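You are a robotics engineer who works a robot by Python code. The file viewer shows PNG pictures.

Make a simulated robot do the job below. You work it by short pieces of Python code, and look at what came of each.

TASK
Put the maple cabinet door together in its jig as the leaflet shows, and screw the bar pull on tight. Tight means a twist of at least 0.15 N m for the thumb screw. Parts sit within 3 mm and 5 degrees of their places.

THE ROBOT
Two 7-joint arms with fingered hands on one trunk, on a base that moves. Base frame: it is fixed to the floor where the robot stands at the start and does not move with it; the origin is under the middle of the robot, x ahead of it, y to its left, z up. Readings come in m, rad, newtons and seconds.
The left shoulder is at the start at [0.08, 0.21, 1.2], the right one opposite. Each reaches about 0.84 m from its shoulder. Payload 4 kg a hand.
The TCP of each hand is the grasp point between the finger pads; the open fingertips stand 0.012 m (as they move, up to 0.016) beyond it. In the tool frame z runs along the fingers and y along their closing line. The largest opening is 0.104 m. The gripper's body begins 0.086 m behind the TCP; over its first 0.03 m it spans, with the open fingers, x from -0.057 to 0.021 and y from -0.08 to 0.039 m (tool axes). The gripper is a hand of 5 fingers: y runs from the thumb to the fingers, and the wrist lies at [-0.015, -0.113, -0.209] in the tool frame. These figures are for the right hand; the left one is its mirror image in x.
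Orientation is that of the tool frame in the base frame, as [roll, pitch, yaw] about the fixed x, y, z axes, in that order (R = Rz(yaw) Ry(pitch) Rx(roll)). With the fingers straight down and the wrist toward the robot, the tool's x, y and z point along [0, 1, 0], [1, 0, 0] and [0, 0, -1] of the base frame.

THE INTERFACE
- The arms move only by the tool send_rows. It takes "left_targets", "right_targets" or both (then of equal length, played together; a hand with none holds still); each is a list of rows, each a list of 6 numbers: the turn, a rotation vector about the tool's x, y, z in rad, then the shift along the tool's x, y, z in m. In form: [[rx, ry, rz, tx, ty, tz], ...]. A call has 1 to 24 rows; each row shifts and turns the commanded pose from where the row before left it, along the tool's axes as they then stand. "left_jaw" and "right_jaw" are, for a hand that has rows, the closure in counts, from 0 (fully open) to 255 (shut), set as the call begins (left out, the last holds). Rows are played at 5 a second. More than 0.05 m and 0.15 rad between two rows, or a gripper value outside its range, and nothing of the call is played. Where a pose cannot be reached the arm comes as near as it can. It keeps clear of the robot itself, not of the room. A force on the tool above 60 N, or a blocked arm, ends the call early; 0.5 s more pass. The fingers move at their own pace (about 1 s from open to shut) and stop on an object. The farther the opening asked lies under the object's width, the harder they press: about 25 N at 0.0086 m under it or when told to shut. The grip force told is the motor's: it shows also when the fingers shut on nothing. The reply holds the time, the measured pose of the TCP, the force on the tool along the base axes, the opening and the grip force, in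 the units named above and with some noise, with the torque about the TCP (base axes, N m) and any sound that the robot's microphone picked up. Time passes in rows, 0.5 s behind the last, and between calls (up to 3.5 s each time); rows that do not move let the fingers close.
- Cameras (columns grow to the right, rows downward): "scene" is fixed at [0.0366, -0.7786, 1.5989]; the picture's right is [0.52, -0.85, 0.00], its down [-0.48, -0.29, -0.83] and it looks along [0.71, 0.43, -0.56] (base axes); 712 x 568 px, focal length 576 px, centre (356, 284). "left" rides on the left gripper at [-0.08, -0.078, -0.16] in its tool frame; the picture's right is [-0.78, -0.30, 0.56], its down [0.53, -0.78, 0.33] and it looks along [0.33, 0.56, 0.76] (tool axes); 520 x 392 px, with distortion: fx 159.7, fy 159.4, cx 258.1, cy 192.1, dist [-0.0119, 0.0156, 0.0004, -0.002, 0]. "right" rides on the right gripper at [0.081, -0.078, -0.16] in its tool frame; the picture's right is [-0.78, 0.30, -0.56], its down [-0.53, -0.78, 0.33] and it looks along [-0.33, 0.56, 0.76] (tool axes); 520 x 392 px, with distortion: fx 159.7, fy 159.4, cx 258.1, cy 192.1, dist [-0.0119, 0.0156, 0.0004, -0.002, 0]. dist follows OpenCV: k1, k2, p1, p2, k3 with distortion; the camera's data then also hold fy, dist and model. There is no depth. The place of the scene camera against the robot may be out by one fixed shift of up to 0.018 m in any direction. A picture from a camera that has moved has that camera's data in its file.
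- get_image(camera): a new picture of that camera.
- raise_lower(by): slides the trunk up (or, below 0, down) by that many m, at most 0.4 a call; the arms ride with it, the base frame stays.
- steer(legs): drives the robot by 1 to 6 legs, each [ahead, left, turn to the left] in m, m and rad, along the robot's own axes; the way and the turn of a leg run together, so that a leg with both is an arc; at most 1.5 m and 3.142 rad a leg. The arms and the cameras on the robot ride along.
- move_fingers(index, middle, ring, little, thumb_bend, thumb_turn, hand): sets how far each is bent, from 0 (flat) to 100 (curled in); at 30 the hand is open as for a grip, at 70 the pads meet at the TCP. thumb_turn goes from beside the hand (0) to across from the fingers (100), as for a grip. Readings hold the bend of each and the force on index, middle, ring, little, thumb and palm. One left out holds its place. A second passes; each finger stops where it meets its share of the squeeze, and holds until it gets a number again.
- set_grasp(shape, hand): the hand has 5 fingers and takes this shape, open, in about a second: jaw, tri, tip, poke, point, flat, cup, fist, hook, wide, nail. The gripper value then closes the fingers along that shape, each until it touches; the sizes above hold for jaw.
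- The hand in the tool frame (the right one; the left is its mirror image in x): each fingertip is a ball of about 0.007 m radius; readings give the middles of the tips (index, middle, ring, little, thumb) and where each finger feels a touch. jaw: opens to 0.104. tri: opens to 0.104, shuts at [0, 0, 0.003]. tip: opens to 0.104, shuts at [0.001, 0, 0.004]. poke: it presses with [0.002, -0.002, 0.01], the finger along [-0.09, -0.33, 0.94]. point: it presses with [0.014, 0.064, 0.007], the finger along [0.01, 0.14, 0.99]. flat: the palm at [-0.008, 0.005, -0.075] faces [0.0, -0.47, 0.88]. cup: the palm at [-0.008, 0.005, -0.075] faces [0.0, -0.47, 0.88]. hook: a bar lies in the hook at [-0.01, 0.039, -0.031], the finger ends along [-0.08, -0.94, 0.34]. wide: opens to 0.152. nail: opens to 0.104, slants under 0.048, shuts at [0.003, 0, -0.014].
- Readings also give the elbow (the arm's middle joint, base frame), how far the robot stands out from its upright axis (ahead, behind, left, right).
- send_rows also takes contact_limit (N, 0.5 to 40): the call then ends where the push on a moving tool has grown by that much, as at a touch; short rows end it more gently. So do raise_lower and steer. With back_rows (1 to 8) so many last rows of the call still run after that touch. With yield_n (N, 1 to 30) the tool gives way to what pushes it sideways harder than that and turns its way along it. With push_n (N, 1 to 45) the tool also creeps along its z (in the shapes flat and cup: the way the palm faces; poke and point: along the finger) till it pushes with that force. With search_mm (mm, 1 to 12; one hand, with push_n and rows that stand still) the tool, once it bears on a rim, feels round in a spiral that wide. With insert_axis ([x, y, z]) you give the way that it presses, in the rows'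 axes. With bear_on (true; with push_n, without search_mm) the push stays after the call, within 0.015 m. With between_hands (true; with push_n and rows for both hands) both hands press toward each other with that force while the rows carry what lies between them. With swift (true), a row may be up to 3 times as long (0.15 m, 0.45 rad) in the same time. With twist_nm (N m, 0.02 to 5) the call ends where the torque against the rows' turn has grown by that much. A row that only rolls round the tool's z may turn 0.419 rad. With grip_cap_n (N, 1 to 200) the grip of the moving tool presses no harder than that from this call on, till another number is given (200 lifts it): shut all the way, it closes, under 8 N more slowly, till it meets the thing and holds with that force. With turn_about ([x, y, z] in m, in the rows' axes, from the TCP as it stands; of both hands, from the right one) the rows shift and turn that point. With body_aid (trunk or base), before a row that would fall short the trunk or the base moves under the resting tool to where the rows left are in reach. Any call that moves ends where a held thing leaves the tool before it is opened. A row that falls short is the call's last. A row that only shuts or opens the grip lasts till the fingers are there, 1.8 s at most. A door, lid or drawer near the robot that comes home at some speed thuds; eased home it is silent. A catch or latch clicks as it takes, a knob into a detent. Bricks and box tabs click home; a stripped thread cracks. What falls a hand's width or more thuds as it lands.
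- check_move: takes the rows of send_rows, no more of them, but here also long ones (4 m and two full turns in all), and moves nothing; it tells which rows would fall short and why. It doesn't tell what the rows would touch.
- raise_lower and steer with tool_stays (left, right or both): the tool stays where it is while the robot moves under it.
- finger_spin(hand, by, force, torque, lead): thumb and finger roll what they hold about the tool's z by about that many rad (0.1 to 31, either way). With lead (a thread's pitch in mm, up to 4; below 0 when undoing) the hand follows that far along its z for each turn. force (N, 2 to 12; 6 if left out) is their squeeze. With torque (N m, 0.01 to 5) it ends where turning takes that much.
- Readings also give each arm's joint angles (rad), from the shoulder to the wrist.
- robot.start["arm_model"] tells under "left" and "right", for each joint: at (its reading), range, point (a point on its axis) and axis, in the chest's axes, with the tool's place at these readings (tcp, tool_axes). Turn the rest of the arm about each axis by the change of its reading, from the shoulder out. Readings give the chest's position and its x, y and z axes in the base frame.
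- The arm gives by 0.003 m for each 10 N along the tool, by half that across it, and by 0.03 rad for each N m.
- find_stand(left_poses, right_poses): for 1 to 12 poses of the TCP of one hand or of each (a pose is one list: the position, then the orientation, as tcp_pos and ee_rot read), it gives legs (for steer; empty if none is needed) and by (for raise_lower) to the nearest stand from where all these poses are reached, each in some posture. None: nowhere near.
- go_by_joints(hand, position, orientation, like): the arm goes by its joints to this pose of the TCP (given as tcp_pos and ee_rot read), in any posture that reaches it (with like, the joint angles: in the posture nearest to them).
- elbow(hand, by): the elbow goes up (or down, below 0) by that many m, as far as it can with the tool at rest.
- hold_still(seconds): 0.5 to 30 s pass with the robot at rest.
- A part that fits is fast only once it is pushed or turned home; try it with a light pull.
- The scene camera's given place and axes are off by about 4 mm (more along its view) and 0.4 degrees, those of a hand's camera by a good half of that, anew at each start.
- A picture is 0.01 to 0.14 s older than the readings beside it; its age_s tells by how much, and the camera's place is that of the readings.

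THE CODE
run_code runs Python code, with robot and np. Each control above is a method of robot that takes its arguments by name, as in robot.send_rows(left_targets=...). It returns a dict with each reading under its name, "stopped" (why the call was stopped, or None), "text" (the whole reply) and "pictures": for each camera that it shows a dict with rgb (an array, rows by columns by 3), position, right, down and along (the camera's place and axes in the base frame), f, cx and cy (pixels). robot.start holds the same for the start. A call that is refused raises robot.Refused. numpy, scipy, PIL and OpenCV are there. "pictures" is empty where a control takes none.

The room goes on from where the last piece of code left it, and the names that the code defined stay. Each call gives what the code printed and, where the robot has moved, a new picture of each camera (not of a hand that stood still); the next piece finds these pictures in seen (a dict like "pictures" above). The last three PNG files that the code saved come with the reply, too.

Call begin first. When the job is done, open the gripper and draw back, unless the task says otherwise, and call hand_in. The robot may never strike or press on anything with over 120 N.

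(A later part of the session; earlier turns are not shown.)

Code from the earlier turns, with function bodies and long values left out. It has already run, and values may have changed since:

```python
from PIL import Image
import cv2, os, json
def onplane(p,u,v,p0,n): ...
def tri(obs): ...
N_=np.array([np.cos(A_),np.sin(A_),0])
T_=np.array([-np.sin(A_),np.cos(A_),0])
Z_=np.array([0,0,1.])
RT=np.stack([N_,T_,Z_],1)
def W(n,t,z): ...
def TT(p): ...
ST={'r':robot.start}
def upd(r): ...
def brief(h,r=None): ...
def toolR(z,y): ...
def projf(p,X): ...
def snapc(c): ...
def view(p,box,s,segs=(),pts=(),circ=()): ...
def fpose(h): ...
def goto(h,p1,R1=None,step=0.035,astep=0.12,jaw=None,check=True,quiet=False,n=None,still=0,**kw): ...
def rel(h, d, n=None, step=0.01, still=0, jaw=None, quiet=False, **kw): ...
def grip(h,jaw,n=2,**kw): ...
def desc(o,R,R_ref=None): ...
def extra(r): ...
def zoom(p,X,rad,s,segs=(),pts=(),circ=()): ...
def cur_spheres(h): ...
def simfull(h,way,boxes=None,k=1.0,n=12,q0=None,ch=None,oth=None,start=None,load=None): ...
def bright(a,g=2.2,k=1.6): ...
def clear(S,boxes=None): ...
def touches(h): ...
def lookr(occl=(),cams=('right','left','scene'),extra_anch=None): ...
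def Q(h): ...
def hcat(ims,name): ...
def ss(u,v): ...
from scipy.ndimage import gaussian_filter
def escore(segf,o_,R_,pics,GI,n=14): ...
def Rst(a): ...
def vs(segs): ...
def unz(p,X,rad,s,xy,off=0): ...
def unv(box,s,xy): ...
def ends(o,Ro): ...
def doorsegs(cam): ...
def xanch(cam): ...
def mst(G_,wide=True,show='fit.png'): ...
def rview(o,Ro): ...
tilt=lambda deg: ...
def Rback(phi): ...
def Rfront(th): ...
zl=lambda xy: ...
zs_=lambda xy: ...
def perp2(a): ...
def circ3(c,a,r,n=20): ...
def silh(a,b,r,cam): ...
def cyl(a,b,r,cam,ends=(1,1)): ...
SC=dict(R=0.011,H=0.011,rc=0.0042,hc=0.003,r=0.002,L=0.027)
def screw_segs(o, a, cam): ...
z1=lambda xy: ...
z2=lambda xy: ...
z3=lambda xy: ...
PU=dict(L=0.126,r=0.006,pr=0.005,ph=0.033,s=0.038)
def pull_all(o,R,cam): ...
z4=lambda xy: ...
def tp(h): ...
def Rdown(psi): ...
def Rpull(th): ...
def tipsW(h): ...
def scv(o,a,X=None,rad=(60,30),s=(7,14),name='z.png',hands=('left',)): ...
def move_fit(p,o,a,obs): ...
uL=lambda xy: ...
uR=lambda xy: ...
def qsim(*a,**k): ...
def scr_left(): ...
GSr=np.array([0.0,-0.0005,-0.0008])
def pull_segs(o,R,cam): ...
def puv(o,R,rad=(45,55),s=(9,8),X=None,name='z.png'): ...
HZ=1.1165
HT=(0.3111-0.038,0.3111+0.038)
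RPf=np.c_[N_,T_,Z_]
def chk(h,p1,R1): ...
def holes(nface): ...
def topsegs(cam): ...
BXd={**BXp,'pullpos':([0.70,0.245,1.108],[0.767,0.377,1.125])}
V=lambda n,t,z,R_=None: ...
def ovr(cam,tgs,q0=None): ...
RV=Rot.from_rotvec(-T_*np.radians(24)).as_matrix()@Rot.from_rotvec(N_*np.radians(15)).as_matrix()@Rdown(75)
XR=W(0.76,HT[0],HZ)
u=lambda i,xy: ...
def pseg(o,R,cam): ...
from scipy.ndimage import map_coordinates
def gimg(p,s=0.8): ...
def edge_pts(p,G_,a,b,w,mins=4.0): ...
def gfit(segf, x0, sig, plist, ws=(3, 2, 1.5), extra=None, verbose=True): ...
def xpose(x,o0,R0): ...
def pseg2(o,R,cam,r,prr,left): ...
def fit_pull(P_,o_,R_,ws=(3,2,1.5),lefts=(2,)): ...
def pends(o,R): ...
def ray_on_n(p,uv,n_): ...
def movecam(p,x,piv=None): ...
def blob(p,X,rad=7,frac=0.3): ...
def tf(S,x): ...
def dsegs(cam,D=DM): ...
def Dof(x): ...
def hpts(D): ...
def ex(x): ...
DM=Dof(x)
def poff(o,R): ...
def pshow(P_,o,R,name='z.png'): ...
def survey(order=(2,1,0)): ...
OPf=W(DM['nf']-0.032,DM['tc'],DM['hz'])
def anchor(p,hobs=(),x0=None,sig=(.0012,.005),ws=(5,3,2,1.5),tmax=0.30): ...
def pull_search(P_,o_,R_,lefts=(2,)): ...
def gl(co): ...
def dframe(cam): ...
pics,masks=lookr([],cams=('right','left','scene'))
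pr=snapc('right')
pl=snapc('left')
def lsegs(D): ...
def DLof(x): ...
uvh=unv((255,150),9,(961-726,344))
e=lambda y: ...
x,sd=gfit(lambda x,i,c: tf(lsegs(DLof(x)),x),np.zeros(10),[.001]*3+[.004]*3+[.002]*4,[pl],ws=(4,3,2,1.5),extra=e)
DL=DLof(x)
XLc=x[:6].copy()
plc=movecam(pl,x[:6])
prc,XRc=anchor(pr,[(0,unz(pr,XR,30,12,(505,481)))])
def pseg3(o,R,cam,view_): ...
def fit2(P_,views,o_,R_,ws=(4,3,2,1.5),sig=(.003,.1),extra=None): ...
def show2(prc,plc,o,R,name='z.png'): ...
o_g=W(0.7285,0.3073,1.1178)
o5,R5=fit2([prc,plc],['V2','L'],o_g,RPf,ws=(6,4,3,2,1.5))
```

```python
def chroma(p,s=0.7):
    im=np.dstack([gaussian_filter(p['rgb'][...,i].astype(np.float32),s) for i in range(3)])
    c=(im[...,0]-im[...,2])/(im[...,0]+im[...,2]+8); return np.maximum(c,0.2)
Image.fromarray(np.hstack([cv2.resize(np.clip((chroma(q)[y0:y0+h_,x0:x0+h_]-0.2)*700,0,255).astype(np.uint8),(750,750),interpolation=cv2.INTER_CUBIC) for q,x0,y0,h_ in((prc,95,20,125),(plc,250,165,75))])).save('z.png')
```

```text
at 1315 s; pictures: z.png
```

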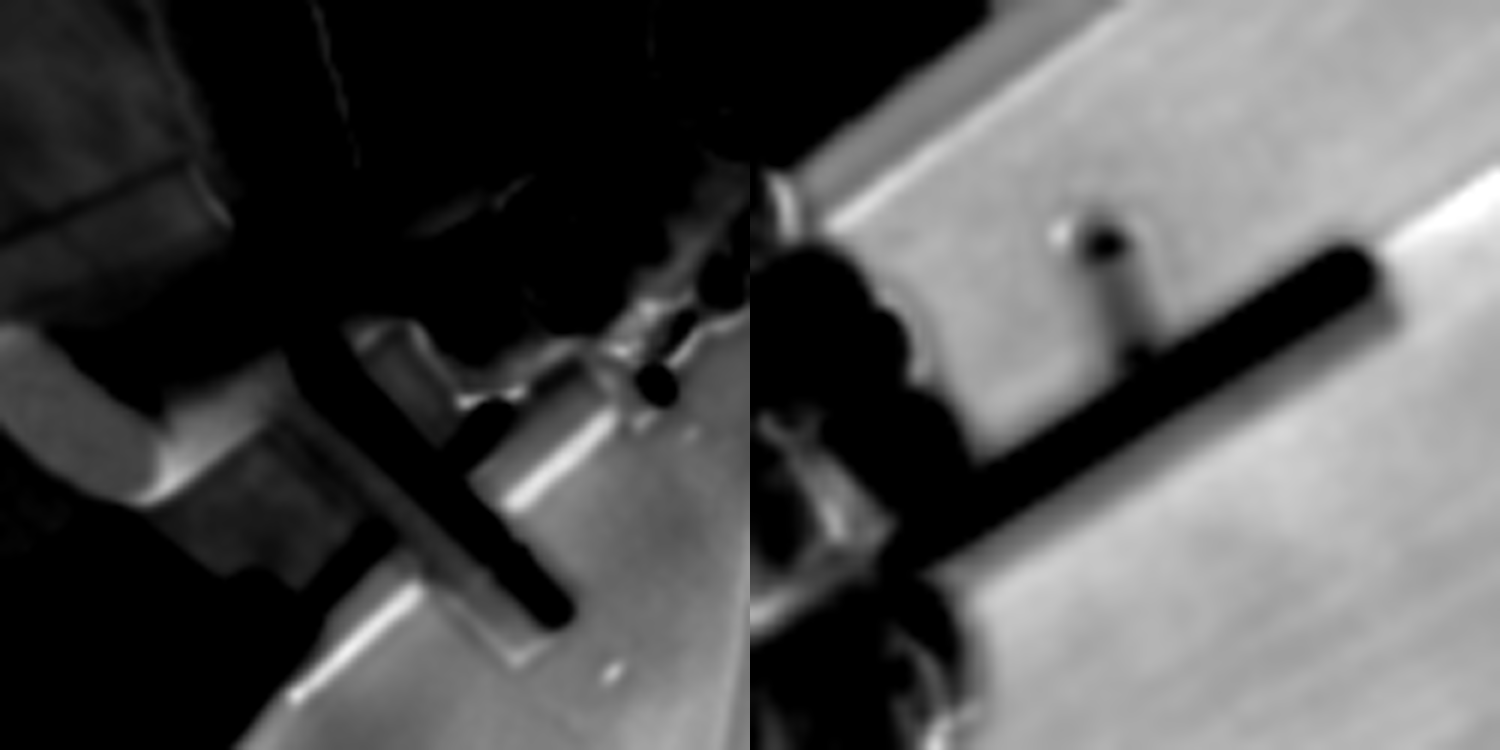

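```python
def rayd(p,uv):
    X=onplane(p,uv[0],uv[1],p['position']+p['along']*0.1,p['along']); d=X-p['position']; return d/np.linalg.norm(d)
def axis_tz(obs):
    A_=[];b_=[]
    for p,uv in obs:
        nn=np.cross(rayd(p,uv),N_); nn/=np.linalg.norm(nn); A_.append([nn@T_,nn@Z_]); b_.append(nn@p['position'])
    return np.linalg.lstsq(np.array(A_),np.array(b_),rcond=None)[0]
def post_L(p,og,Rg,k=-1):
    # centre of the low-saturation band across the post, a few mm short of its end
    c=chroma(p,0.6); c=np.maximum(c,0.33); out=[]
    for h in (0.017,0.020,0.023,0.026):
        X=og+Rg[:,1]*k*PU['s']+Rg[:,0]*h; uv=projf(p,np.array([X,X+Rg[:,0]*0.001])); d=uv[1]-uv[0]; d/=np.linalg.norm(d); nn=np.array([-d[1],d[0]])
        s0=0.
        for it in range(3):
            s=s0+np.arange(-8,8.01,0.25); v=map_coordinates(c,[(uv[0][1]+s*nn[1]),(uv[0][0]+s*nn[0])],order=1)
            bg=np.interp(s,[s[0],s[-1]],[v[:4].mean(),v[-4:].mean()]); w=np.clip((bg-v)/(bg-v).max()-0.15,0,0.5); s0=(w*s).sum()/w.sum()
        out.append(uv[0]+s0*nn)
    return np.array(out)
pL_=post_L(plc,o_g,RPf); print(np.round(pL_,2))
for q in pL_:
    tz=axis_tz([(prc,unz(pr,XR,30,12,(380,410))),(plc,q)]); print(((tz-[DM['tc']-DM['s'],DM['hz']])*1000).round(1))
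print(TT(tri([(prc,*unz(pr,XR,30,12,(380,410))),(plc,*unv((250,165),10,(1108-750,246)))])[0]))
```

```text
[[286.57 196.27]
 [286.16 194.75]
 [285.79 193.26]
 [285.09 191.94]]
[-3.  -0.4]
[-3.3 -0.3]
[-3.6 -0.1]
[-3.4 -0.2]
[0.7584 0.268  1.1189]
at 1315 s; pictures: none, as the robot has not moved
```

```python
rel('left',[0,0.0018,0],step=0.001,still=1,quiet=True)
rel('left',[0.0092,0,0],step=0.0012,still=5)
def anchorL(p,dn=0.0):
    x0=XLc.copy(); x0[0]+=dn
    x,_=gfit(lambda x,i,c: tf(lsegs(DL),x),x0,[.002,.001,.001,.004,.006,.004],[p],ws=(4,3,2,1.5),verbose=False); print('   xL',np.round(x*1000,1)); return movecam(p,x),x
def anchorR(p,x0,dn):
    x0=x0.copy(); x0[0]+=dn; x0[4]+=dn/0.2
    def S(x,i,c): return tf([s if (s is not None and (TT(s[1])[1]<=0.3001 or TT(s[0])[0]>0.78)) else None for s in dsegs(c,DM)],x)
    x,_=gfit(S,x0,[.002,.0002,.0003,.001,.008,.002],[p],ws=(8,5,3,2,1.5),verbose=False); print('   xR',np.round(x*1000,1)); return movecam(p,x),x
pr=snapc('right'); pl=snapc('left')
prc,xr=anchorR(pr,XRc,0.002); plc,xl=anchorL(pl,0.002)
show2(prc,plc,OPf,RPf)
Image.fromarray(zoom(pr,XR,45,12)).save('z2.png')
```

```text
left T [0.737  0.3097 1.1212] z [ 0.403 -0.015 -0.915] y [ 0.915 -0.03   0.403] F [-0.2  0.1 -1.6] M [-0.02  0.04 -0.02] op 0.007 gf 13.7 | stop: None
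  > left_mean force (n t z) [-0.1  -0.11 -1.22]
   xR [ 4.7 -0.7 -1.2 -1.6  8.   1.5]
   xL [ 2.5  0.2  0.2 -0.8  5.6  1.8]
at 1319 s; pictures: scene, left, z.png, z2.png
```

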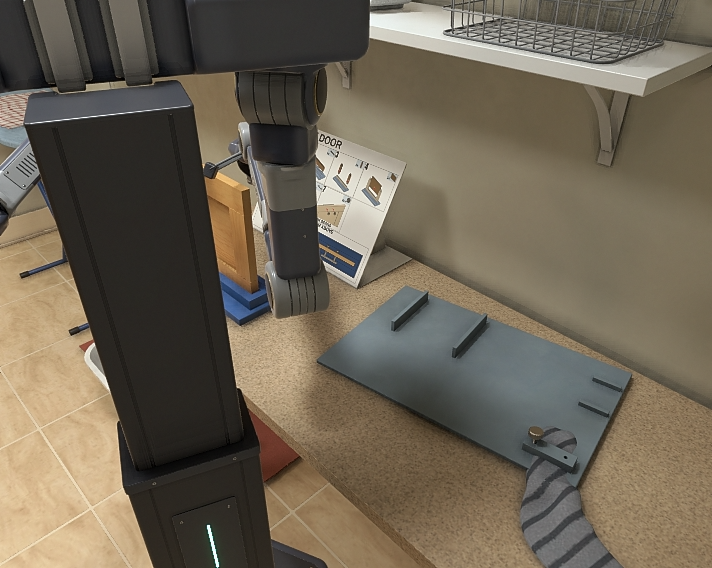

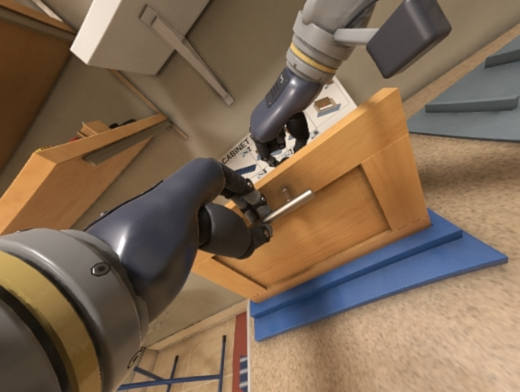

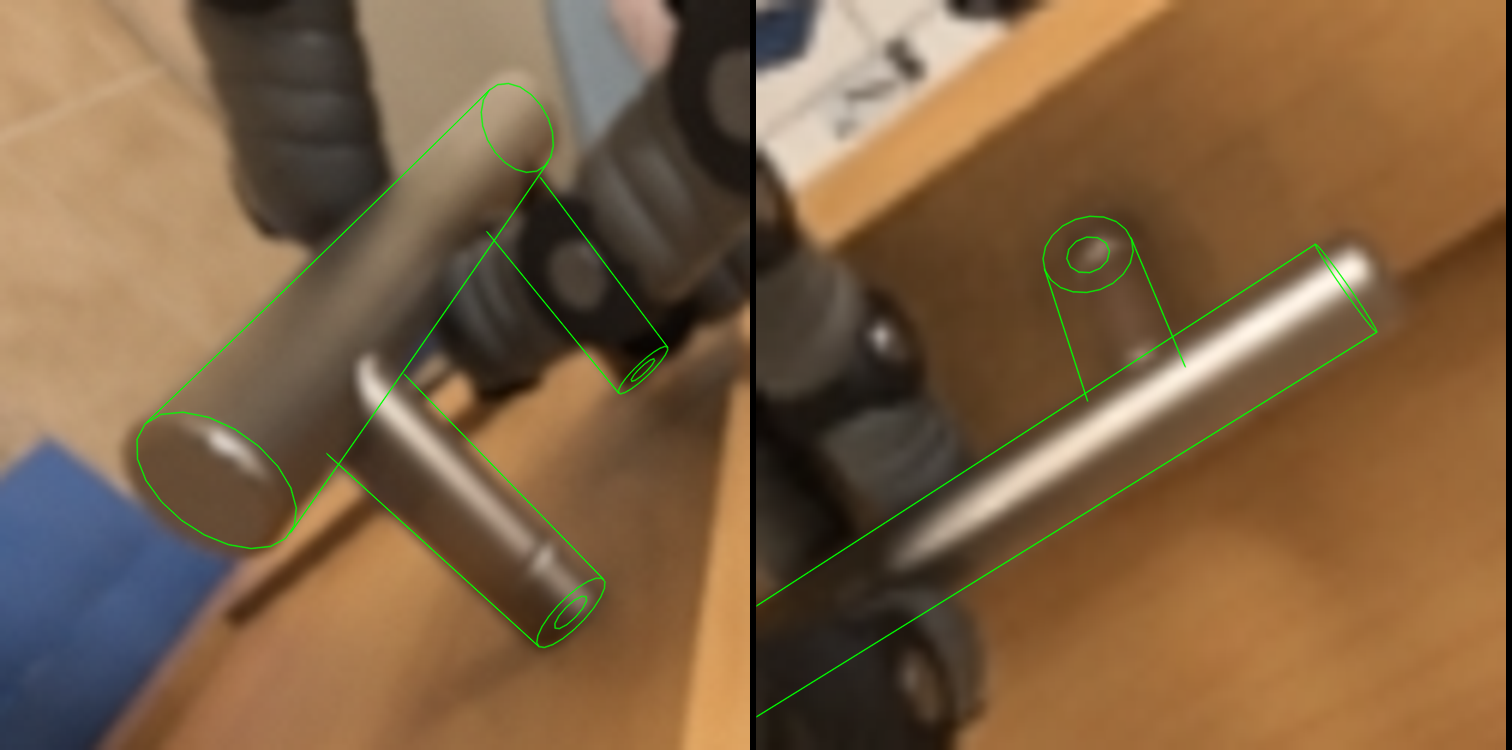

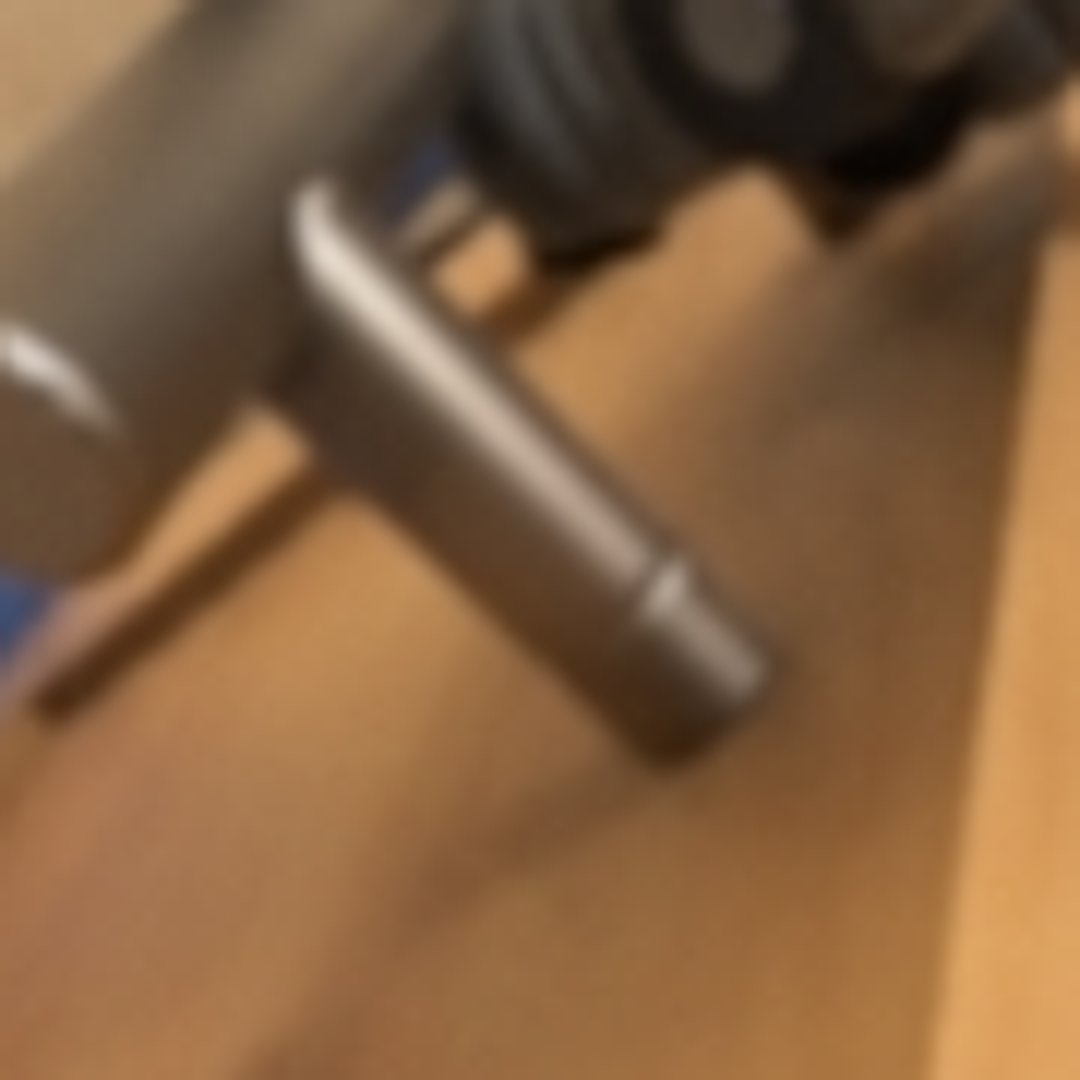

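```python
def postoff(prc,plc,uvR):
    pL_=post_L(plc,OPf,RPf); o_=[(axis_tz([(prc,uvR),(plc,q)])-[DM['tc']-DM['s'],DM['hz']])*1000 for q in pL_]; print('post R off (t,z) mm',np.round(o_,1).tolist()); return np.mean(o_[1:],0)
postoff(prc,plc,unz(pr,XR,45,12,(724,716)))
print(projf(prc,hpts(DM)[0][0]),unz(pr,XR,45,12,(724,716)))
```

```text
post R off (t,z) mm [[-1.7, 0.2], [-1.6, 0.1], [-0.9, -0.3], [-0.7, -0.4]]
[[199.5981 134.5633]] (199.875, 136.20833333333334)
at 1319 s; pictures: none, as the robot has not moved
```

```python
def nudge(h,d,still=3,**kw):
    # shift of the commanded pose, in table axes
    R=fpose(h)[1]; v=R.T@(RT@np.array(d,float)); n=max(1,int(np.ceil(np.linalg.norm(v)/kw.pop('step',0.001))))
    rows=[[0,0,0]+list(map(float,v/n))]*n+[[0.]*6]*still
    r=upd(robot.send_rows(**{h+'_targets':rows},**kw)); brief(h); extra(r); return r
def Lmeas(show=False,dn=0.002):
    pl=snapc('left'); plc,xl=anchorL(pl,dn); out=[]
    for q in post_L(plc,OPf,RPf):
        nn=np.cross(rayd(plc,q),N_); nn/=np.linalg.norm(nn); nn*=np.sign(nn@T_); out.append(nn@(plc['position']-hpts(DM)[0][0])*1000)
    print('   post R across left view mm',np.round(out,1)); 
    if show: Image.fromarray(view(plc,(255,160,330,235),10,segs=pull_all(OPf,RPf,plc['position']))).save('z2.png')
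    return plc,xl,np.mean(out[1:])
Lmeas()
nudge('left',[0,0.0011,0])
plc,xl,m_=Lmeas()
pr=snapc('right'); prc,xr=anchorR(pr,XRc,0.002); show2(prc,plc,OPf,RPf)
RB=Rback(42); NB=DM['nb']+0.0028; LS=SC['H']+SC['hc']+SC['L']
pIns=W(NB+0.012+LS-0.0008,HT[0],DM['hz']); print(TT(pIns))
way=[(V(0.775,0.17,1.21),RV),(W(0.90,0.27,1.13),toolR([-0.5,0.15,-0.85],[0.0,0.98,0.1])),(pIns+W(0.01,0,0.01),RB),(pIns,RB)]
q,rows=simfull('right',way,BXd,k=0.6)
```

```text
xL [ 2.5  0.2  0.2 -0.8  5.7  1.7]
   post R across left view mm [-1.2 -1.1 -0.7 -0.7]
left T [0.7363 0.3117 1.1214] z [ 0.403 -0.015 -0.915] y [ 0.915 -0.03   0.403] F [-0.9  0.3 -1.2] M [-0.01 -0.01  0.  ] op 0.007 gf 13.6 | stop: None
  > left_mean force (n t z) [-0.39 -0.02 -1.05]
   xL [ 2.7 -1.6  0.1  1.4  6.2 -0.9]
   post R across left view mm [-0.9 -0.6 -0.5 -0.7]
   xR [ 5.1 -0.7 -1.1  3.   4.3  4.7]
[0.8367 0.2731 1.1186]
  sim [ 0.63  0.16 -0.45  1.98  0.12 -1.07 -0.43] clear (0.028, 'door') other 0.055 err 0.0002 jm 0.56
  sim [ 0.71  0.59 -0.24  1.42  1.05 -1.62 -0.41] clear (0.04, 'wshelf') other 0.084 err 0.0000 jm 0.39
  sim [ 0.57  0.7  -0.13  0.92  1.24 -1.89  0.53] clear (0.027, 'leaf13') other 0.044 err 0.0000 jm 0.12
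  sim [ 0.56  0.67 -0.14  0.94  1.23 -1.87  0.53] clear (0.027, 'leaf13') other 0.042 err 0.0000 jm 0.12
at 1320 s; pictures: scene, z.png
```

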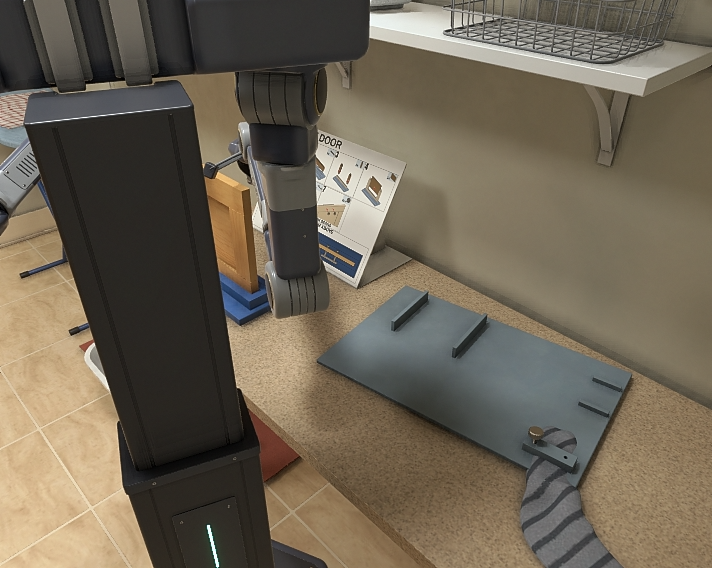

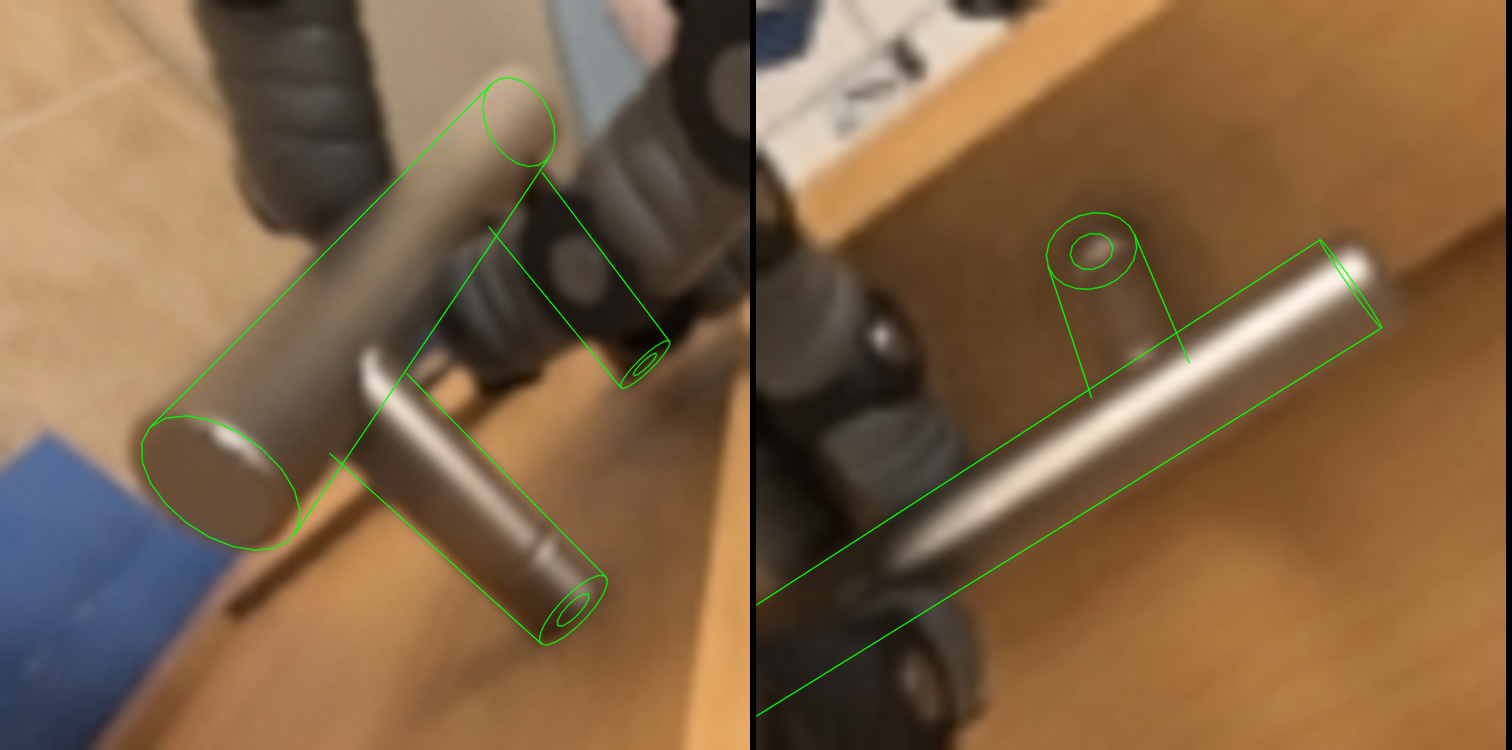

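```python
for p_,R_ in way[:2]: goto('right',p_,R_,step=0.012,astep=0.06,quiet=True)
print(np.round(Q('right'),2),TT(np.array(ST['r']['right_elbow'])))
r=upd(robot.elbow(hand='right',by=0.05)); print(r['stopped'],np.round(Q('right'),2),TT(np.array(ST['r']['right_elbow'])),clear(cur_spheres('right'),BXd))
q,rows=simfull('right',way[2:],BXd,k=0.6)
print(len(touches('right')))
```

```text
[ 0.72  0.58 -0.27  1.45  1.05 -1.61 -0.39] [ 0.8275 -0.0604  1.1416]
None [ 1.18  0.82 -1.05  1.45  1.46 -1.26 -0.28] [ 0.9052 -0.141   1.1879] (0.055, 'wshelf')
  sim [ 0.93  0.87 -1.01  0.93  1.86 -1.59  0.55] clear (0.027, 'leaf13') other 0.042 err 0.0000 jm 0.42
  sim [ 0.93  0.84 -1.02  0.94  1.84 -1.57  0.54] clear (0.027, 'leaf13') other 0.041 err 0.0000 jm 0.42
2
at 1326 s; pictures: scene, right
```

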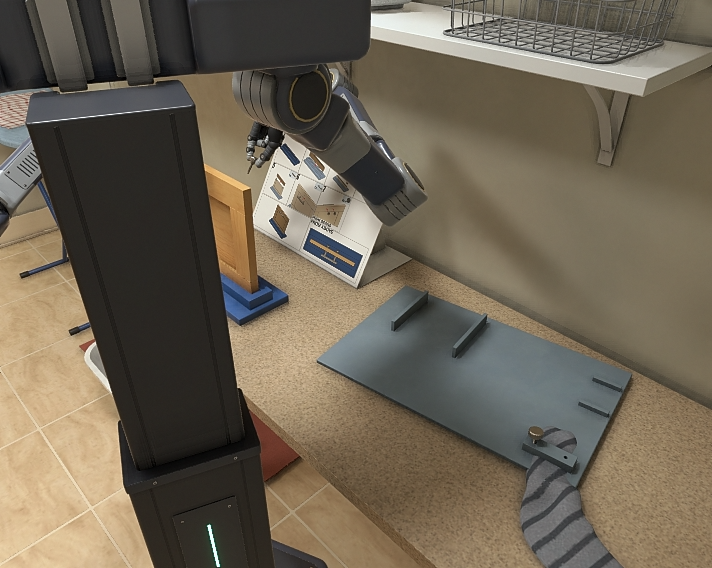

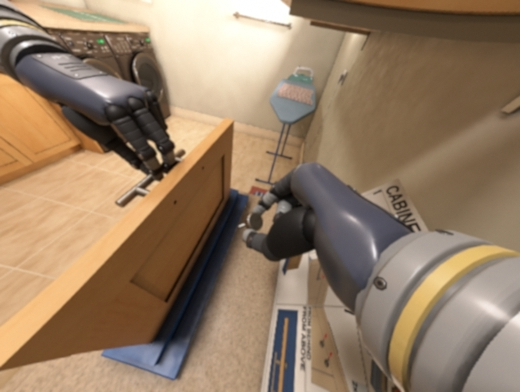

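```python
for p_,R_ in way[2:]: goto('right',p_,R_,step=0.008,astep=0.06,still=2)
print(np.round(Q('right'),2),clear(cur_spheres('right'),BXd))
pr=snapc('right'); p,R=fpose('right'); oS=p+R@GSr; aS=R[:,2]
bh=lambda nb: [s for t_ in (DM['tc']-DM['s'],DM['tc']+DM['s']) for s in circ3(W(nb,t_,DM['hz']),N_,0.0027,12)]
hcat([zoom(pr,oS+aS*0.03,25,16,segs=screw_segs(oS,aS,pr['position'])+bh(NB)),zoom(pr,oS+aS*0.03,25,16)],'z.png')
plc,xl,m_=Lmeas(show=True)
```

```text
right T [0.847  0.2741 1.1281] z [-1.    -0.003 -0.004] y [ 0.001  0.744 -0.668] F [ 0.5  0.1 -1.3] M [0.04 0.01 0.03] op 0.0168 gf 3.3 | stop: None
  > left_mean force (n t z) [-0.29 -0.07 -1.28]
right T [0.8365 0.2738 1.1192] z [-1.     0.007 -0.003] y [ 0.007  0.744 -0.668] F [ 0.1 -0.4 -1.2] M [ 0.05 -0.03 -0.04] op 0.0168 gf 2.6 | stop: None
  > left_mean force (n t z) [-0.1   0.24 -1.03]
[ 0.95  0.82 -1.01  0.99  1.82 -1.56  0.56] (0.032, 'door')
   xL [ 4.  -0.3 -0.3 -1.8 12.5  0.3]
   post R across left view mm [-1.3 -1.1 -1.  -1. ]
at 1334 s; pictures: scene, right, z.png, z2.png
```

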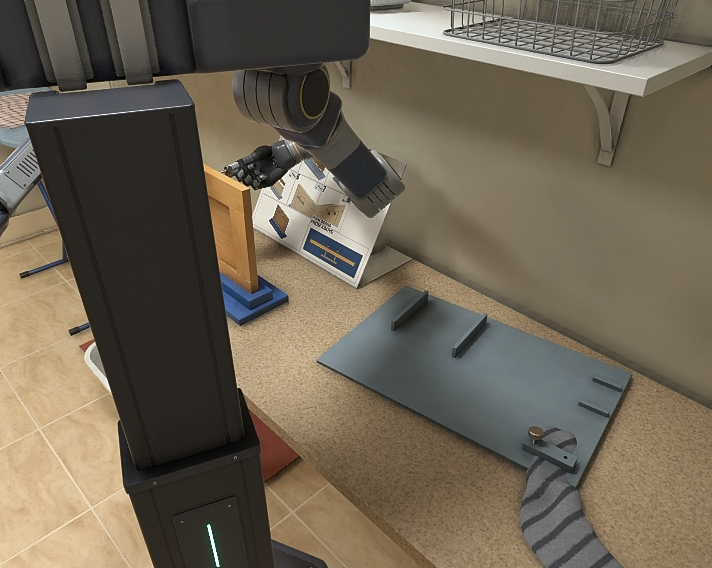

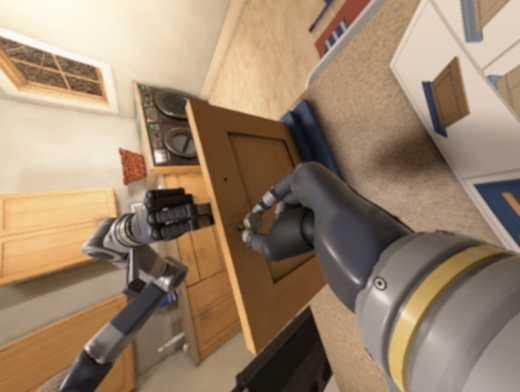

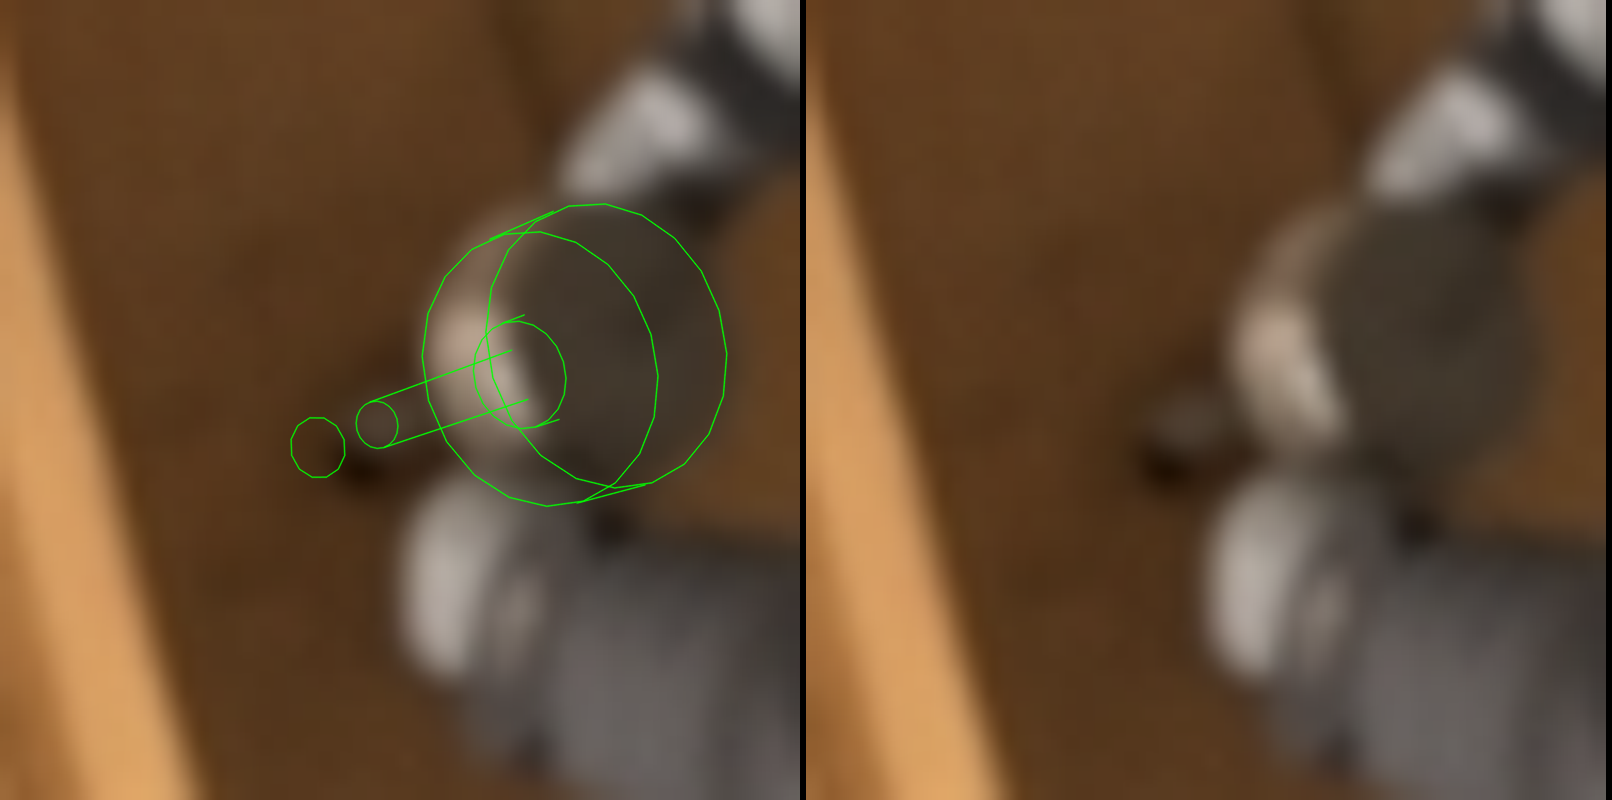

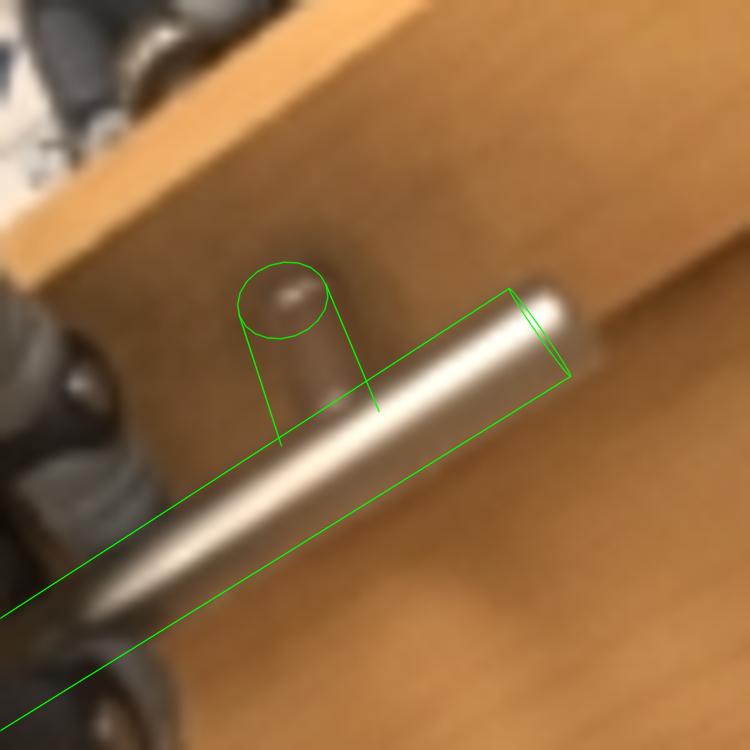

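```python
print(ST['r']['right_finger forces'],tp('right'))
grip('right',255,3,grip_cap_n=8)
def bsegs(D):
    nf,nb,zt,zb,t0,t1=[D[k] for k in('nf','nb','zt','zb','t0','t1')]
    S=[(W(nb,a,zt),W(nb,b,zt)) for a,b in((t0+.005,0.2),(0.2,0.27),(0.27,0.37),(0.37,t1-.005))]
    S+=[(W(nf,a,zt),W(nf,b,zt)) for a,b in((t0+.005,0.2),(0.2,0.24),(0.39,t1-.005))]
    S+=[(W(nb,t1,zt-.004),W(nb,t1,zt-.15)),(W(nb,t0,zt-.004),W(nb,t0,zt-.10))]
    return S
DB=dict(DM); DB['t1']=2*DM['tc']-DM['t0']
def bholes(D=None): return [(W(DM['nb'],DM['tc']+k*DM['s'],DM['hz']),)*2 for k in(-1,1)]
def anchorB(p,x0,holes_=(1,),free=False):
    def DBof(x):
        D=dict(DB)
        if free: D.update(zt=DB['zt']+x[6],t0=DB['t0']+x[7],t1=DB['t1']+x[8])
        return D
    sg=[.003,.002,.002,.005,.012,.005]+([.001,.002,.002] if free else []); x0=np.r_[x0,np.zeros(3)] if free else np.array(x0)
    x,_=gfit(lambda x,i,c: tf(bsegs(DBof(x)),x),x0,sg,[p],ws=(5,3,2,1.5),verbose=False)
    if holes_:
        H=[bholes()[k] for k in holes_]; hb_=np.array([blob(p,tf([h],x)[0][0],rad=4)[0] for h in H])
        e=lambda y:(projf(p,np.array([s[0] for s in tf(H,y)]))-hb_).ravel()/0.1
        print('   hole pred err px',np.round(e(x)*.1,2),end='')
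        x,_=gfit(lambda x,i,c: tf(bsegs(DBof(x)),x),x,sg,[p],ws=(2,1.5),extra=e,verbose=False); print(' ->',np.round(e(x)*.1,2),end='')
    print('   xB',np.round(x*1000,1))
    if free: DB.update(DBof(x))
    return movecam(p,x[:6]),x[:6]
pr=snapc('right'); prc,xb=anchorB(pr,np.array([0.004,0,0,0,0.012,0]),free=True)
Image.fromarray(view(prc,(170,85,330,370),3.5,segs=bsegs(DB)+bh(DM['nb']))).save('z2.png')
def camtool(pc,p):
    # maps points given in the kinematic world of picture p into the door frame of the anchored picture pc
    Ra=np.c_[p['right'],p['down'],p['along']]; Rb=np.c_[pc['right'],pc['down'],pc['along']]; M=Rb@Ra.T
    return lambda X: pc['position']+M@(X-p['position']),M
f_,M=camtool(prc,pr); p,R=fpose('right'); oS=f_(p+R@GSr); aS=M@R[:,2]
print('tip-hole',((TT(oS+aS*LS)-TT(bholes()[0][0]))*1000).round(1),'axis',RT.T@aS)
hcat([zoom(prc,oS+aS*0.03,20,20,segs=screw_segs(oS,aS,prc['position'])+bh(DM['nb'])),bright(zoom(prc,oS+aS*0.03,20,20))],'z.png')
```

```text
[3.0, 0.0, 0.0, 0.0, 2.8, 0.0] [[0.7, 15.7, 4.3], [-8.4, -3.7, -53.6], [-25.2, -6.0, -60.8], [-35.7, -8.3, -66.9], [1.3, -16.4, 3.6]]
right T [0.8368 0.2733 1.1192] z [-1.     0.006 -0.002] y [ 0.006  0.745 -0.667] F [-0.3 -0.4 -0.3] M [0.01 0.02 0.  ] op 0.0164 gf 4.1 | stop: None
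  > left_mean force (n t z) [-0.51 -0.04 -1.08]
  fingers [3.2, 0.0, 0.0, 0.0, 3.1, 0.0] bend [62.0, 97.0, 99.0, 100.0, 63.0, 100.0] tips [[0.7, 15.7, 4.3], [-8.4, -3.7, -53.6], [-25.2, -6.0, -60.8], [-37.3, -6.3, -66.7], [1.3, -16.4, 3.6]]
   hole pred err px [-0.41 -4.75] -> [ 0.02 -0.03]   xB [ 20.6  -8.4   6.   -5.5  16.8  17.8  -1.3  17.5 -10.6]
tip-hole [-6.3  8.  -5.8] axis [-0.9995  0.024  -0.0188]
at 1334 s; pictures: scene, z2.png, z.png
```

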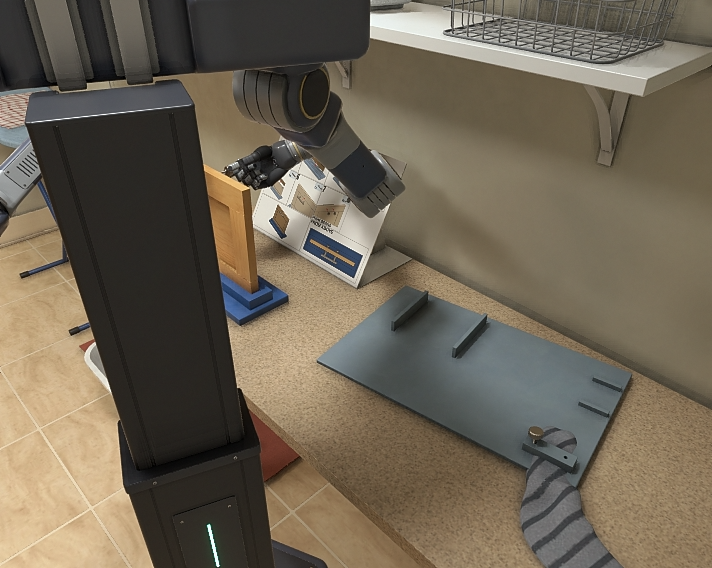

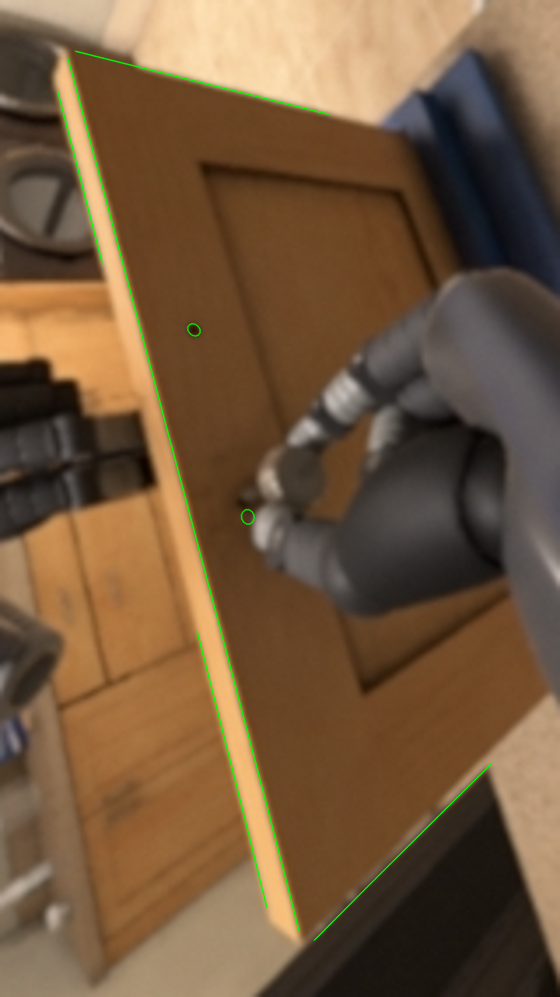

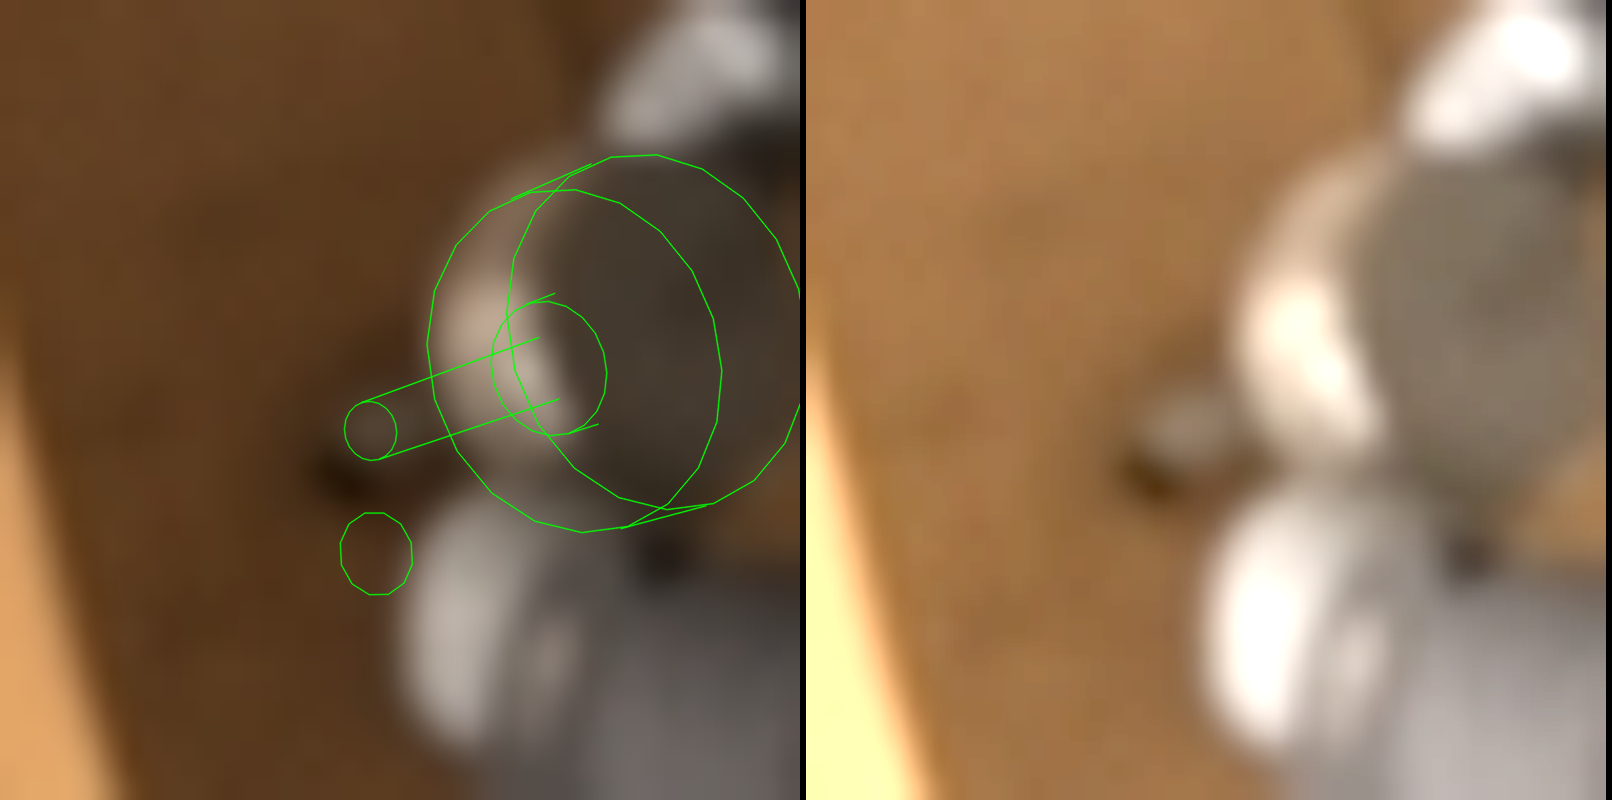

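```python
import inspect
DB=dict(DM); DB['t1']=2*DM['tc']-DM['t0']
print(DM, DB)
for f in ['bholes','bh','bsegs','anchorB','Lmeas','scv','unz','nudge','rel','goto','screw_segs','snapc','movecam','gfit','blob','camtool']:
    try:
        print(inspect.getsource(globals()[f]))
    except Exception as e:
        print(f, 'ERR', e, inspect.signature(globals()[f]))
```

```text
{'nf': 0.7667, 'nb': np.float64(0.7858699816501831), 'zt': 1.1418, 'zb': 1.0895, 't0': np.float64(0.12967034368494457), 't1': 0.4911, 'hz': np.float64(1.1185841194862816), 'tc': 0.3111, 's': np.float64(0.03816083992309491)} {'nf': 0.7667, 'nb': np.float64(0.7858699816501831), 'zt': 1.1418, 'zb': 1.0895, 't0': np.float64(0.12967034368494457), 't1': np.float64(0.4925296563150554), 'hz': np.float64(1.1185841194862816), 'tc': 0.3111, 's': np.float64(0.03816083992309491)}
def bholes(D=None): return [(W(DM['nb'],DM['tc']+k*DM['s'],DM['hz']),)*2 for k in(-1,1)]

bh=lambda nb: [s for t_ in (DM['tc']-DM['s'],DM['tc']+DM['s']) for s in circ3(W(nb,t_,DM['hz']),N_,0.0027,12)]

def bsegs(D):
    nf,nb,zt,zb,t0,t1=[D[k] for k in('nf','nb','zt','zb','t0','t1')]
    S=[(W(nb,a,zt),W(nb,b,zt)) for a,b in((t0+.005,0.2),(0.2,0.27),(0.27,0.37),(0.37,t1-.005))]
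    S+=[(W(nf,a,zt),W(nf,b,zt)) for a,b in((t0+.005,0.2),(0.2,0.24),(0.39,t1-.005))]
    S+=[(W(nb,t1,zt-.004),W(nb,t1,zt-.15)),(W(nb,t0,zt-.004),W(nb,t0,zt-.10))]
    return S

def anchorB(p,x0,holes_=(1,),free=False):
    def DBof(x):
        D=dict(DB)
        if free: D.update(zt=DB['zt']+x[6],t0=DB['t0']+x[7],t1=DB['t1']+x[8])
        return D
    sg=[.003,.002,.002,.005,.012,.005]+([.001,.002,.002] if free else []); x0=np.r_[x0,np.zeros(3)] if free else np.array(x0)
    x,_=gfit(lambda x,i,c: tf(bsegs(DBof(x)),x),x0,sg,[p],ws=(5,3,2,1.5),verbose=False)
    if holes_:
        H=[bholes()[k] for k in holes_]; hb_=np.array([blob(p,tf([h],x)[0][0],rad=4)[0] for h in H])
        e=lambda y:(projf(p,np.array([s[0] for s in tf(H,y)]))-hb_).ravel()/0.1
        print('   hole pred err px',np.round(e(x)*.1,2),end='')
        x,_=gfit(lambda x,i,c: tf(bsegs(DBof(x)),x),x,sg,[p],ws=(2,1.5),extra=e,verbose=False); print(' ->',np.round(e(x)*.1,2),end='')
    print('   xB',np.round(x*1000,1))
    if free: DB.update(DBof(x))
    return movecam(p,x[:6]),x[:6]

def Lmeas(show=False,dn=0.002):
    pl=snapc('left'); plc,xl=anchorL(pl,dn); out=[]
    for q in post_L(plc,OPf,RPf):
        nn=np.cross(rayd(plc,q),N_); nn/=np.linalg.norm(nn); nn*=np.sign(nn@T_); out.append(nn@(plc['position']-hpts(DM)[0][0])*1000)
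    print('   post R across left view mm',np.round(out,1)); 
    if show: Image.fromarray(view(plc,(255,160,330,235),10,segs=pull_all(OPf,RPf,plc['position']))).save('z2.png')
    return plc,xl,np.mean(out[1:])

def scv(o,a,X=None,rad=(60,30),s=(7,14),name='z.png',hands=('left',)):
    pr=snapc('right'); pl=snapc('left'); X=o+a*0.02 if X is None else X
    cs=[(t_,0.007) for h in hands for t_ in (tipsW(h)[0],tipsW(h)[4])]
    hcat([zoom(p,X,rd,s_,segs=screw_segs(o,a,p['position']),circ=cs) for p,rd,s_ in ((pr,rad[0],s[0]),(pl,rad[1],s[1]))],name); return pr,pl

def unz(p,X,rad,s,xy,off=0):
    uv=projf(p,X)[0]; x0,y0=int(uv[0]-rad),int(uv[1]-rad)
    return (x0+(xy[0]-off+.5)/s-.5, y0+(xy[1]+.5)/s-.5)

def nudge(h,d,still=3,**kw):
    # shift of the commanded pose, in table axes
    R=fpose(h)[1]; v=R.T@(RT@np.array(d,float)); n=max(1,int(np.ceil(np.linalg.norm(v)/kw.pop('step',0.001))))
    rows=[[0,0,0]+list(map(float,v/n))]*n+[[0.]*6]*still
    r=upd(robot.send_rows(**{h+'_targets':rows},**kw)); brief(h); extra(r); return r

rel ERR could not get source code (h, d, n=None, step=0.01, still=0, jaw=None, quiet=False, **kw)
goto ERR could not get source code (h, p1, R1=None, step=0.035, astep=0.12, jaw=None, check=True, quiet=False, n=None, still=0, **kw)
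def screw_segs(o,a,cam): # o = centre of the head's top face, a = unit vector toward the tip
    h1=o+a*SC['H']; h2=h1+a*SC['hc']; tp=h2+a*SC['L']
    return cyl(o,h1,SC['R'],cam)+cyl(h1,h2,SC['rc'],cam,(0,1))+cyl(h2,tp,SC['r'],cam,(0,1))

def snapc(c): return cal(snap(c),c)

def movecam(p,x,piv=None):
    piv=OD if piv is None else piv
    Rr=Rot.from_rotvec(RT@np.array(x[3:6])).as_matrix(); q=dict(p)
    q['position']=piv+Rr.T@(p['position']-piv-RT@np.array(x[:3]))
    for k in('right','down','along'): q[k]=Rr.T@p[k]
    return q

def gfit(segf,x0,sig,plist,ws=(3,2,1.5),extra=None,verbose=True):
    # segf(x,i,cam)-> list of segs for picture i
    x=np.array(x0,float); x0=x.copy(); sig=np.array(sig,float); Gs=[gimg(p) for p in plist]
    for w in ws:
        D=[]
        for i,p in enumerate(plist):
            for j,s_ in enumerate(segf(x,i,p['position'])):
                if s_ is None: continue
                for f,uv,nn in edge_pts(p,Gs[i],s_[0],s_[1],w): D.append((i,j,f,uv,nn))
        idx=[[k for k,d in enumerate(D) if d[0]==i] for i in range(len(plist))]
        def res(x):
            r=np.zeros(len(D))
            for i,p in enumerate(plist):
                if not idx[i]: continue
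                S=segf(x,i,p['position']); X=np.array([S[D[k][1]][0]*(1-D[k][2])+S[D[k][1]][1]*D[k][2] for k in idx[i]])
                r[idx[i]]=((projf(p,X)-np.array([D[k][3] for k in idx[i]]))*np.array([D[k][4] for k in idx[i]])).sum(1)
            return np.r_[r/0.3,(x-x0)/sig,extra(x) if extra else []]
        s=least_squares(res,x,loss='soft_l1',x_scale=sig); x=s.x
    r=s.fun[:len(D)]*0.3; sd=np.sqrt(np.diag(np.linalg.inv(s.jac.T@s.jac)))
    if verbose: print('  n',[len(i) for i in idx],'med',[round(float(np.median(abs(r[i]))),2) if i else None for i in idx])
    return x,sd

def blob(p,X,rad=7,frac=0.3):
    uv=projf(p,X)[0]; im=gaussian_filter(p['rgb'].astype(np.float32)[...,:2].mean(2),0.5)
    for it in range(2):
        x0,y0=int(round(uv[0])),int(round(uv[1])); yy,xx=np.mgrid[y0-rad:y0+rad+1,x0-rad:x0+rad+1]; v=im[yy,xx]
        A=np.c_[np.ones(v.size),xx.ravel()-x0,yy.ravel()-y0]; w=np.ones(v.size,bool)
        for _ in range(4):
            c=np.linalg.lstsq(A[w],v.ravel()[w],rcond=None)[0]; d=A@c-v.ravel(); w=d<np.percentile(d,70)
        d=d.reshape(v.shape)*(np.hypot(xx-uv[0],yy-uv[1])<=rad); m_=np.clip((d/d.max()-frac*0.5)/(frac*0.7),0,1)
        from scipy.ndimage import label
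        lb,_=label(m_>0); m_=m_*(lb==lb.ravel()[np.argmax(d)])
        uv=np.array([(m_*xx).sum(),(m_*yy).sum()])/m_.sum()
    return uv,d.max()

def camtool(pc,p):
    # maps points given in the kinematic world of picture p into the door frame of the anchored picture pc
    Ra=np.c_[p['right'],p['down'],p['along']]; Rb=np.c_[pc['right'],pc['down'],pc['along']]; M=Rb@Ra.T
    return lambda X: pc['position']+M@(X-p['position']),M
at 1334 s; pictures: none, as the robot has not moved
```

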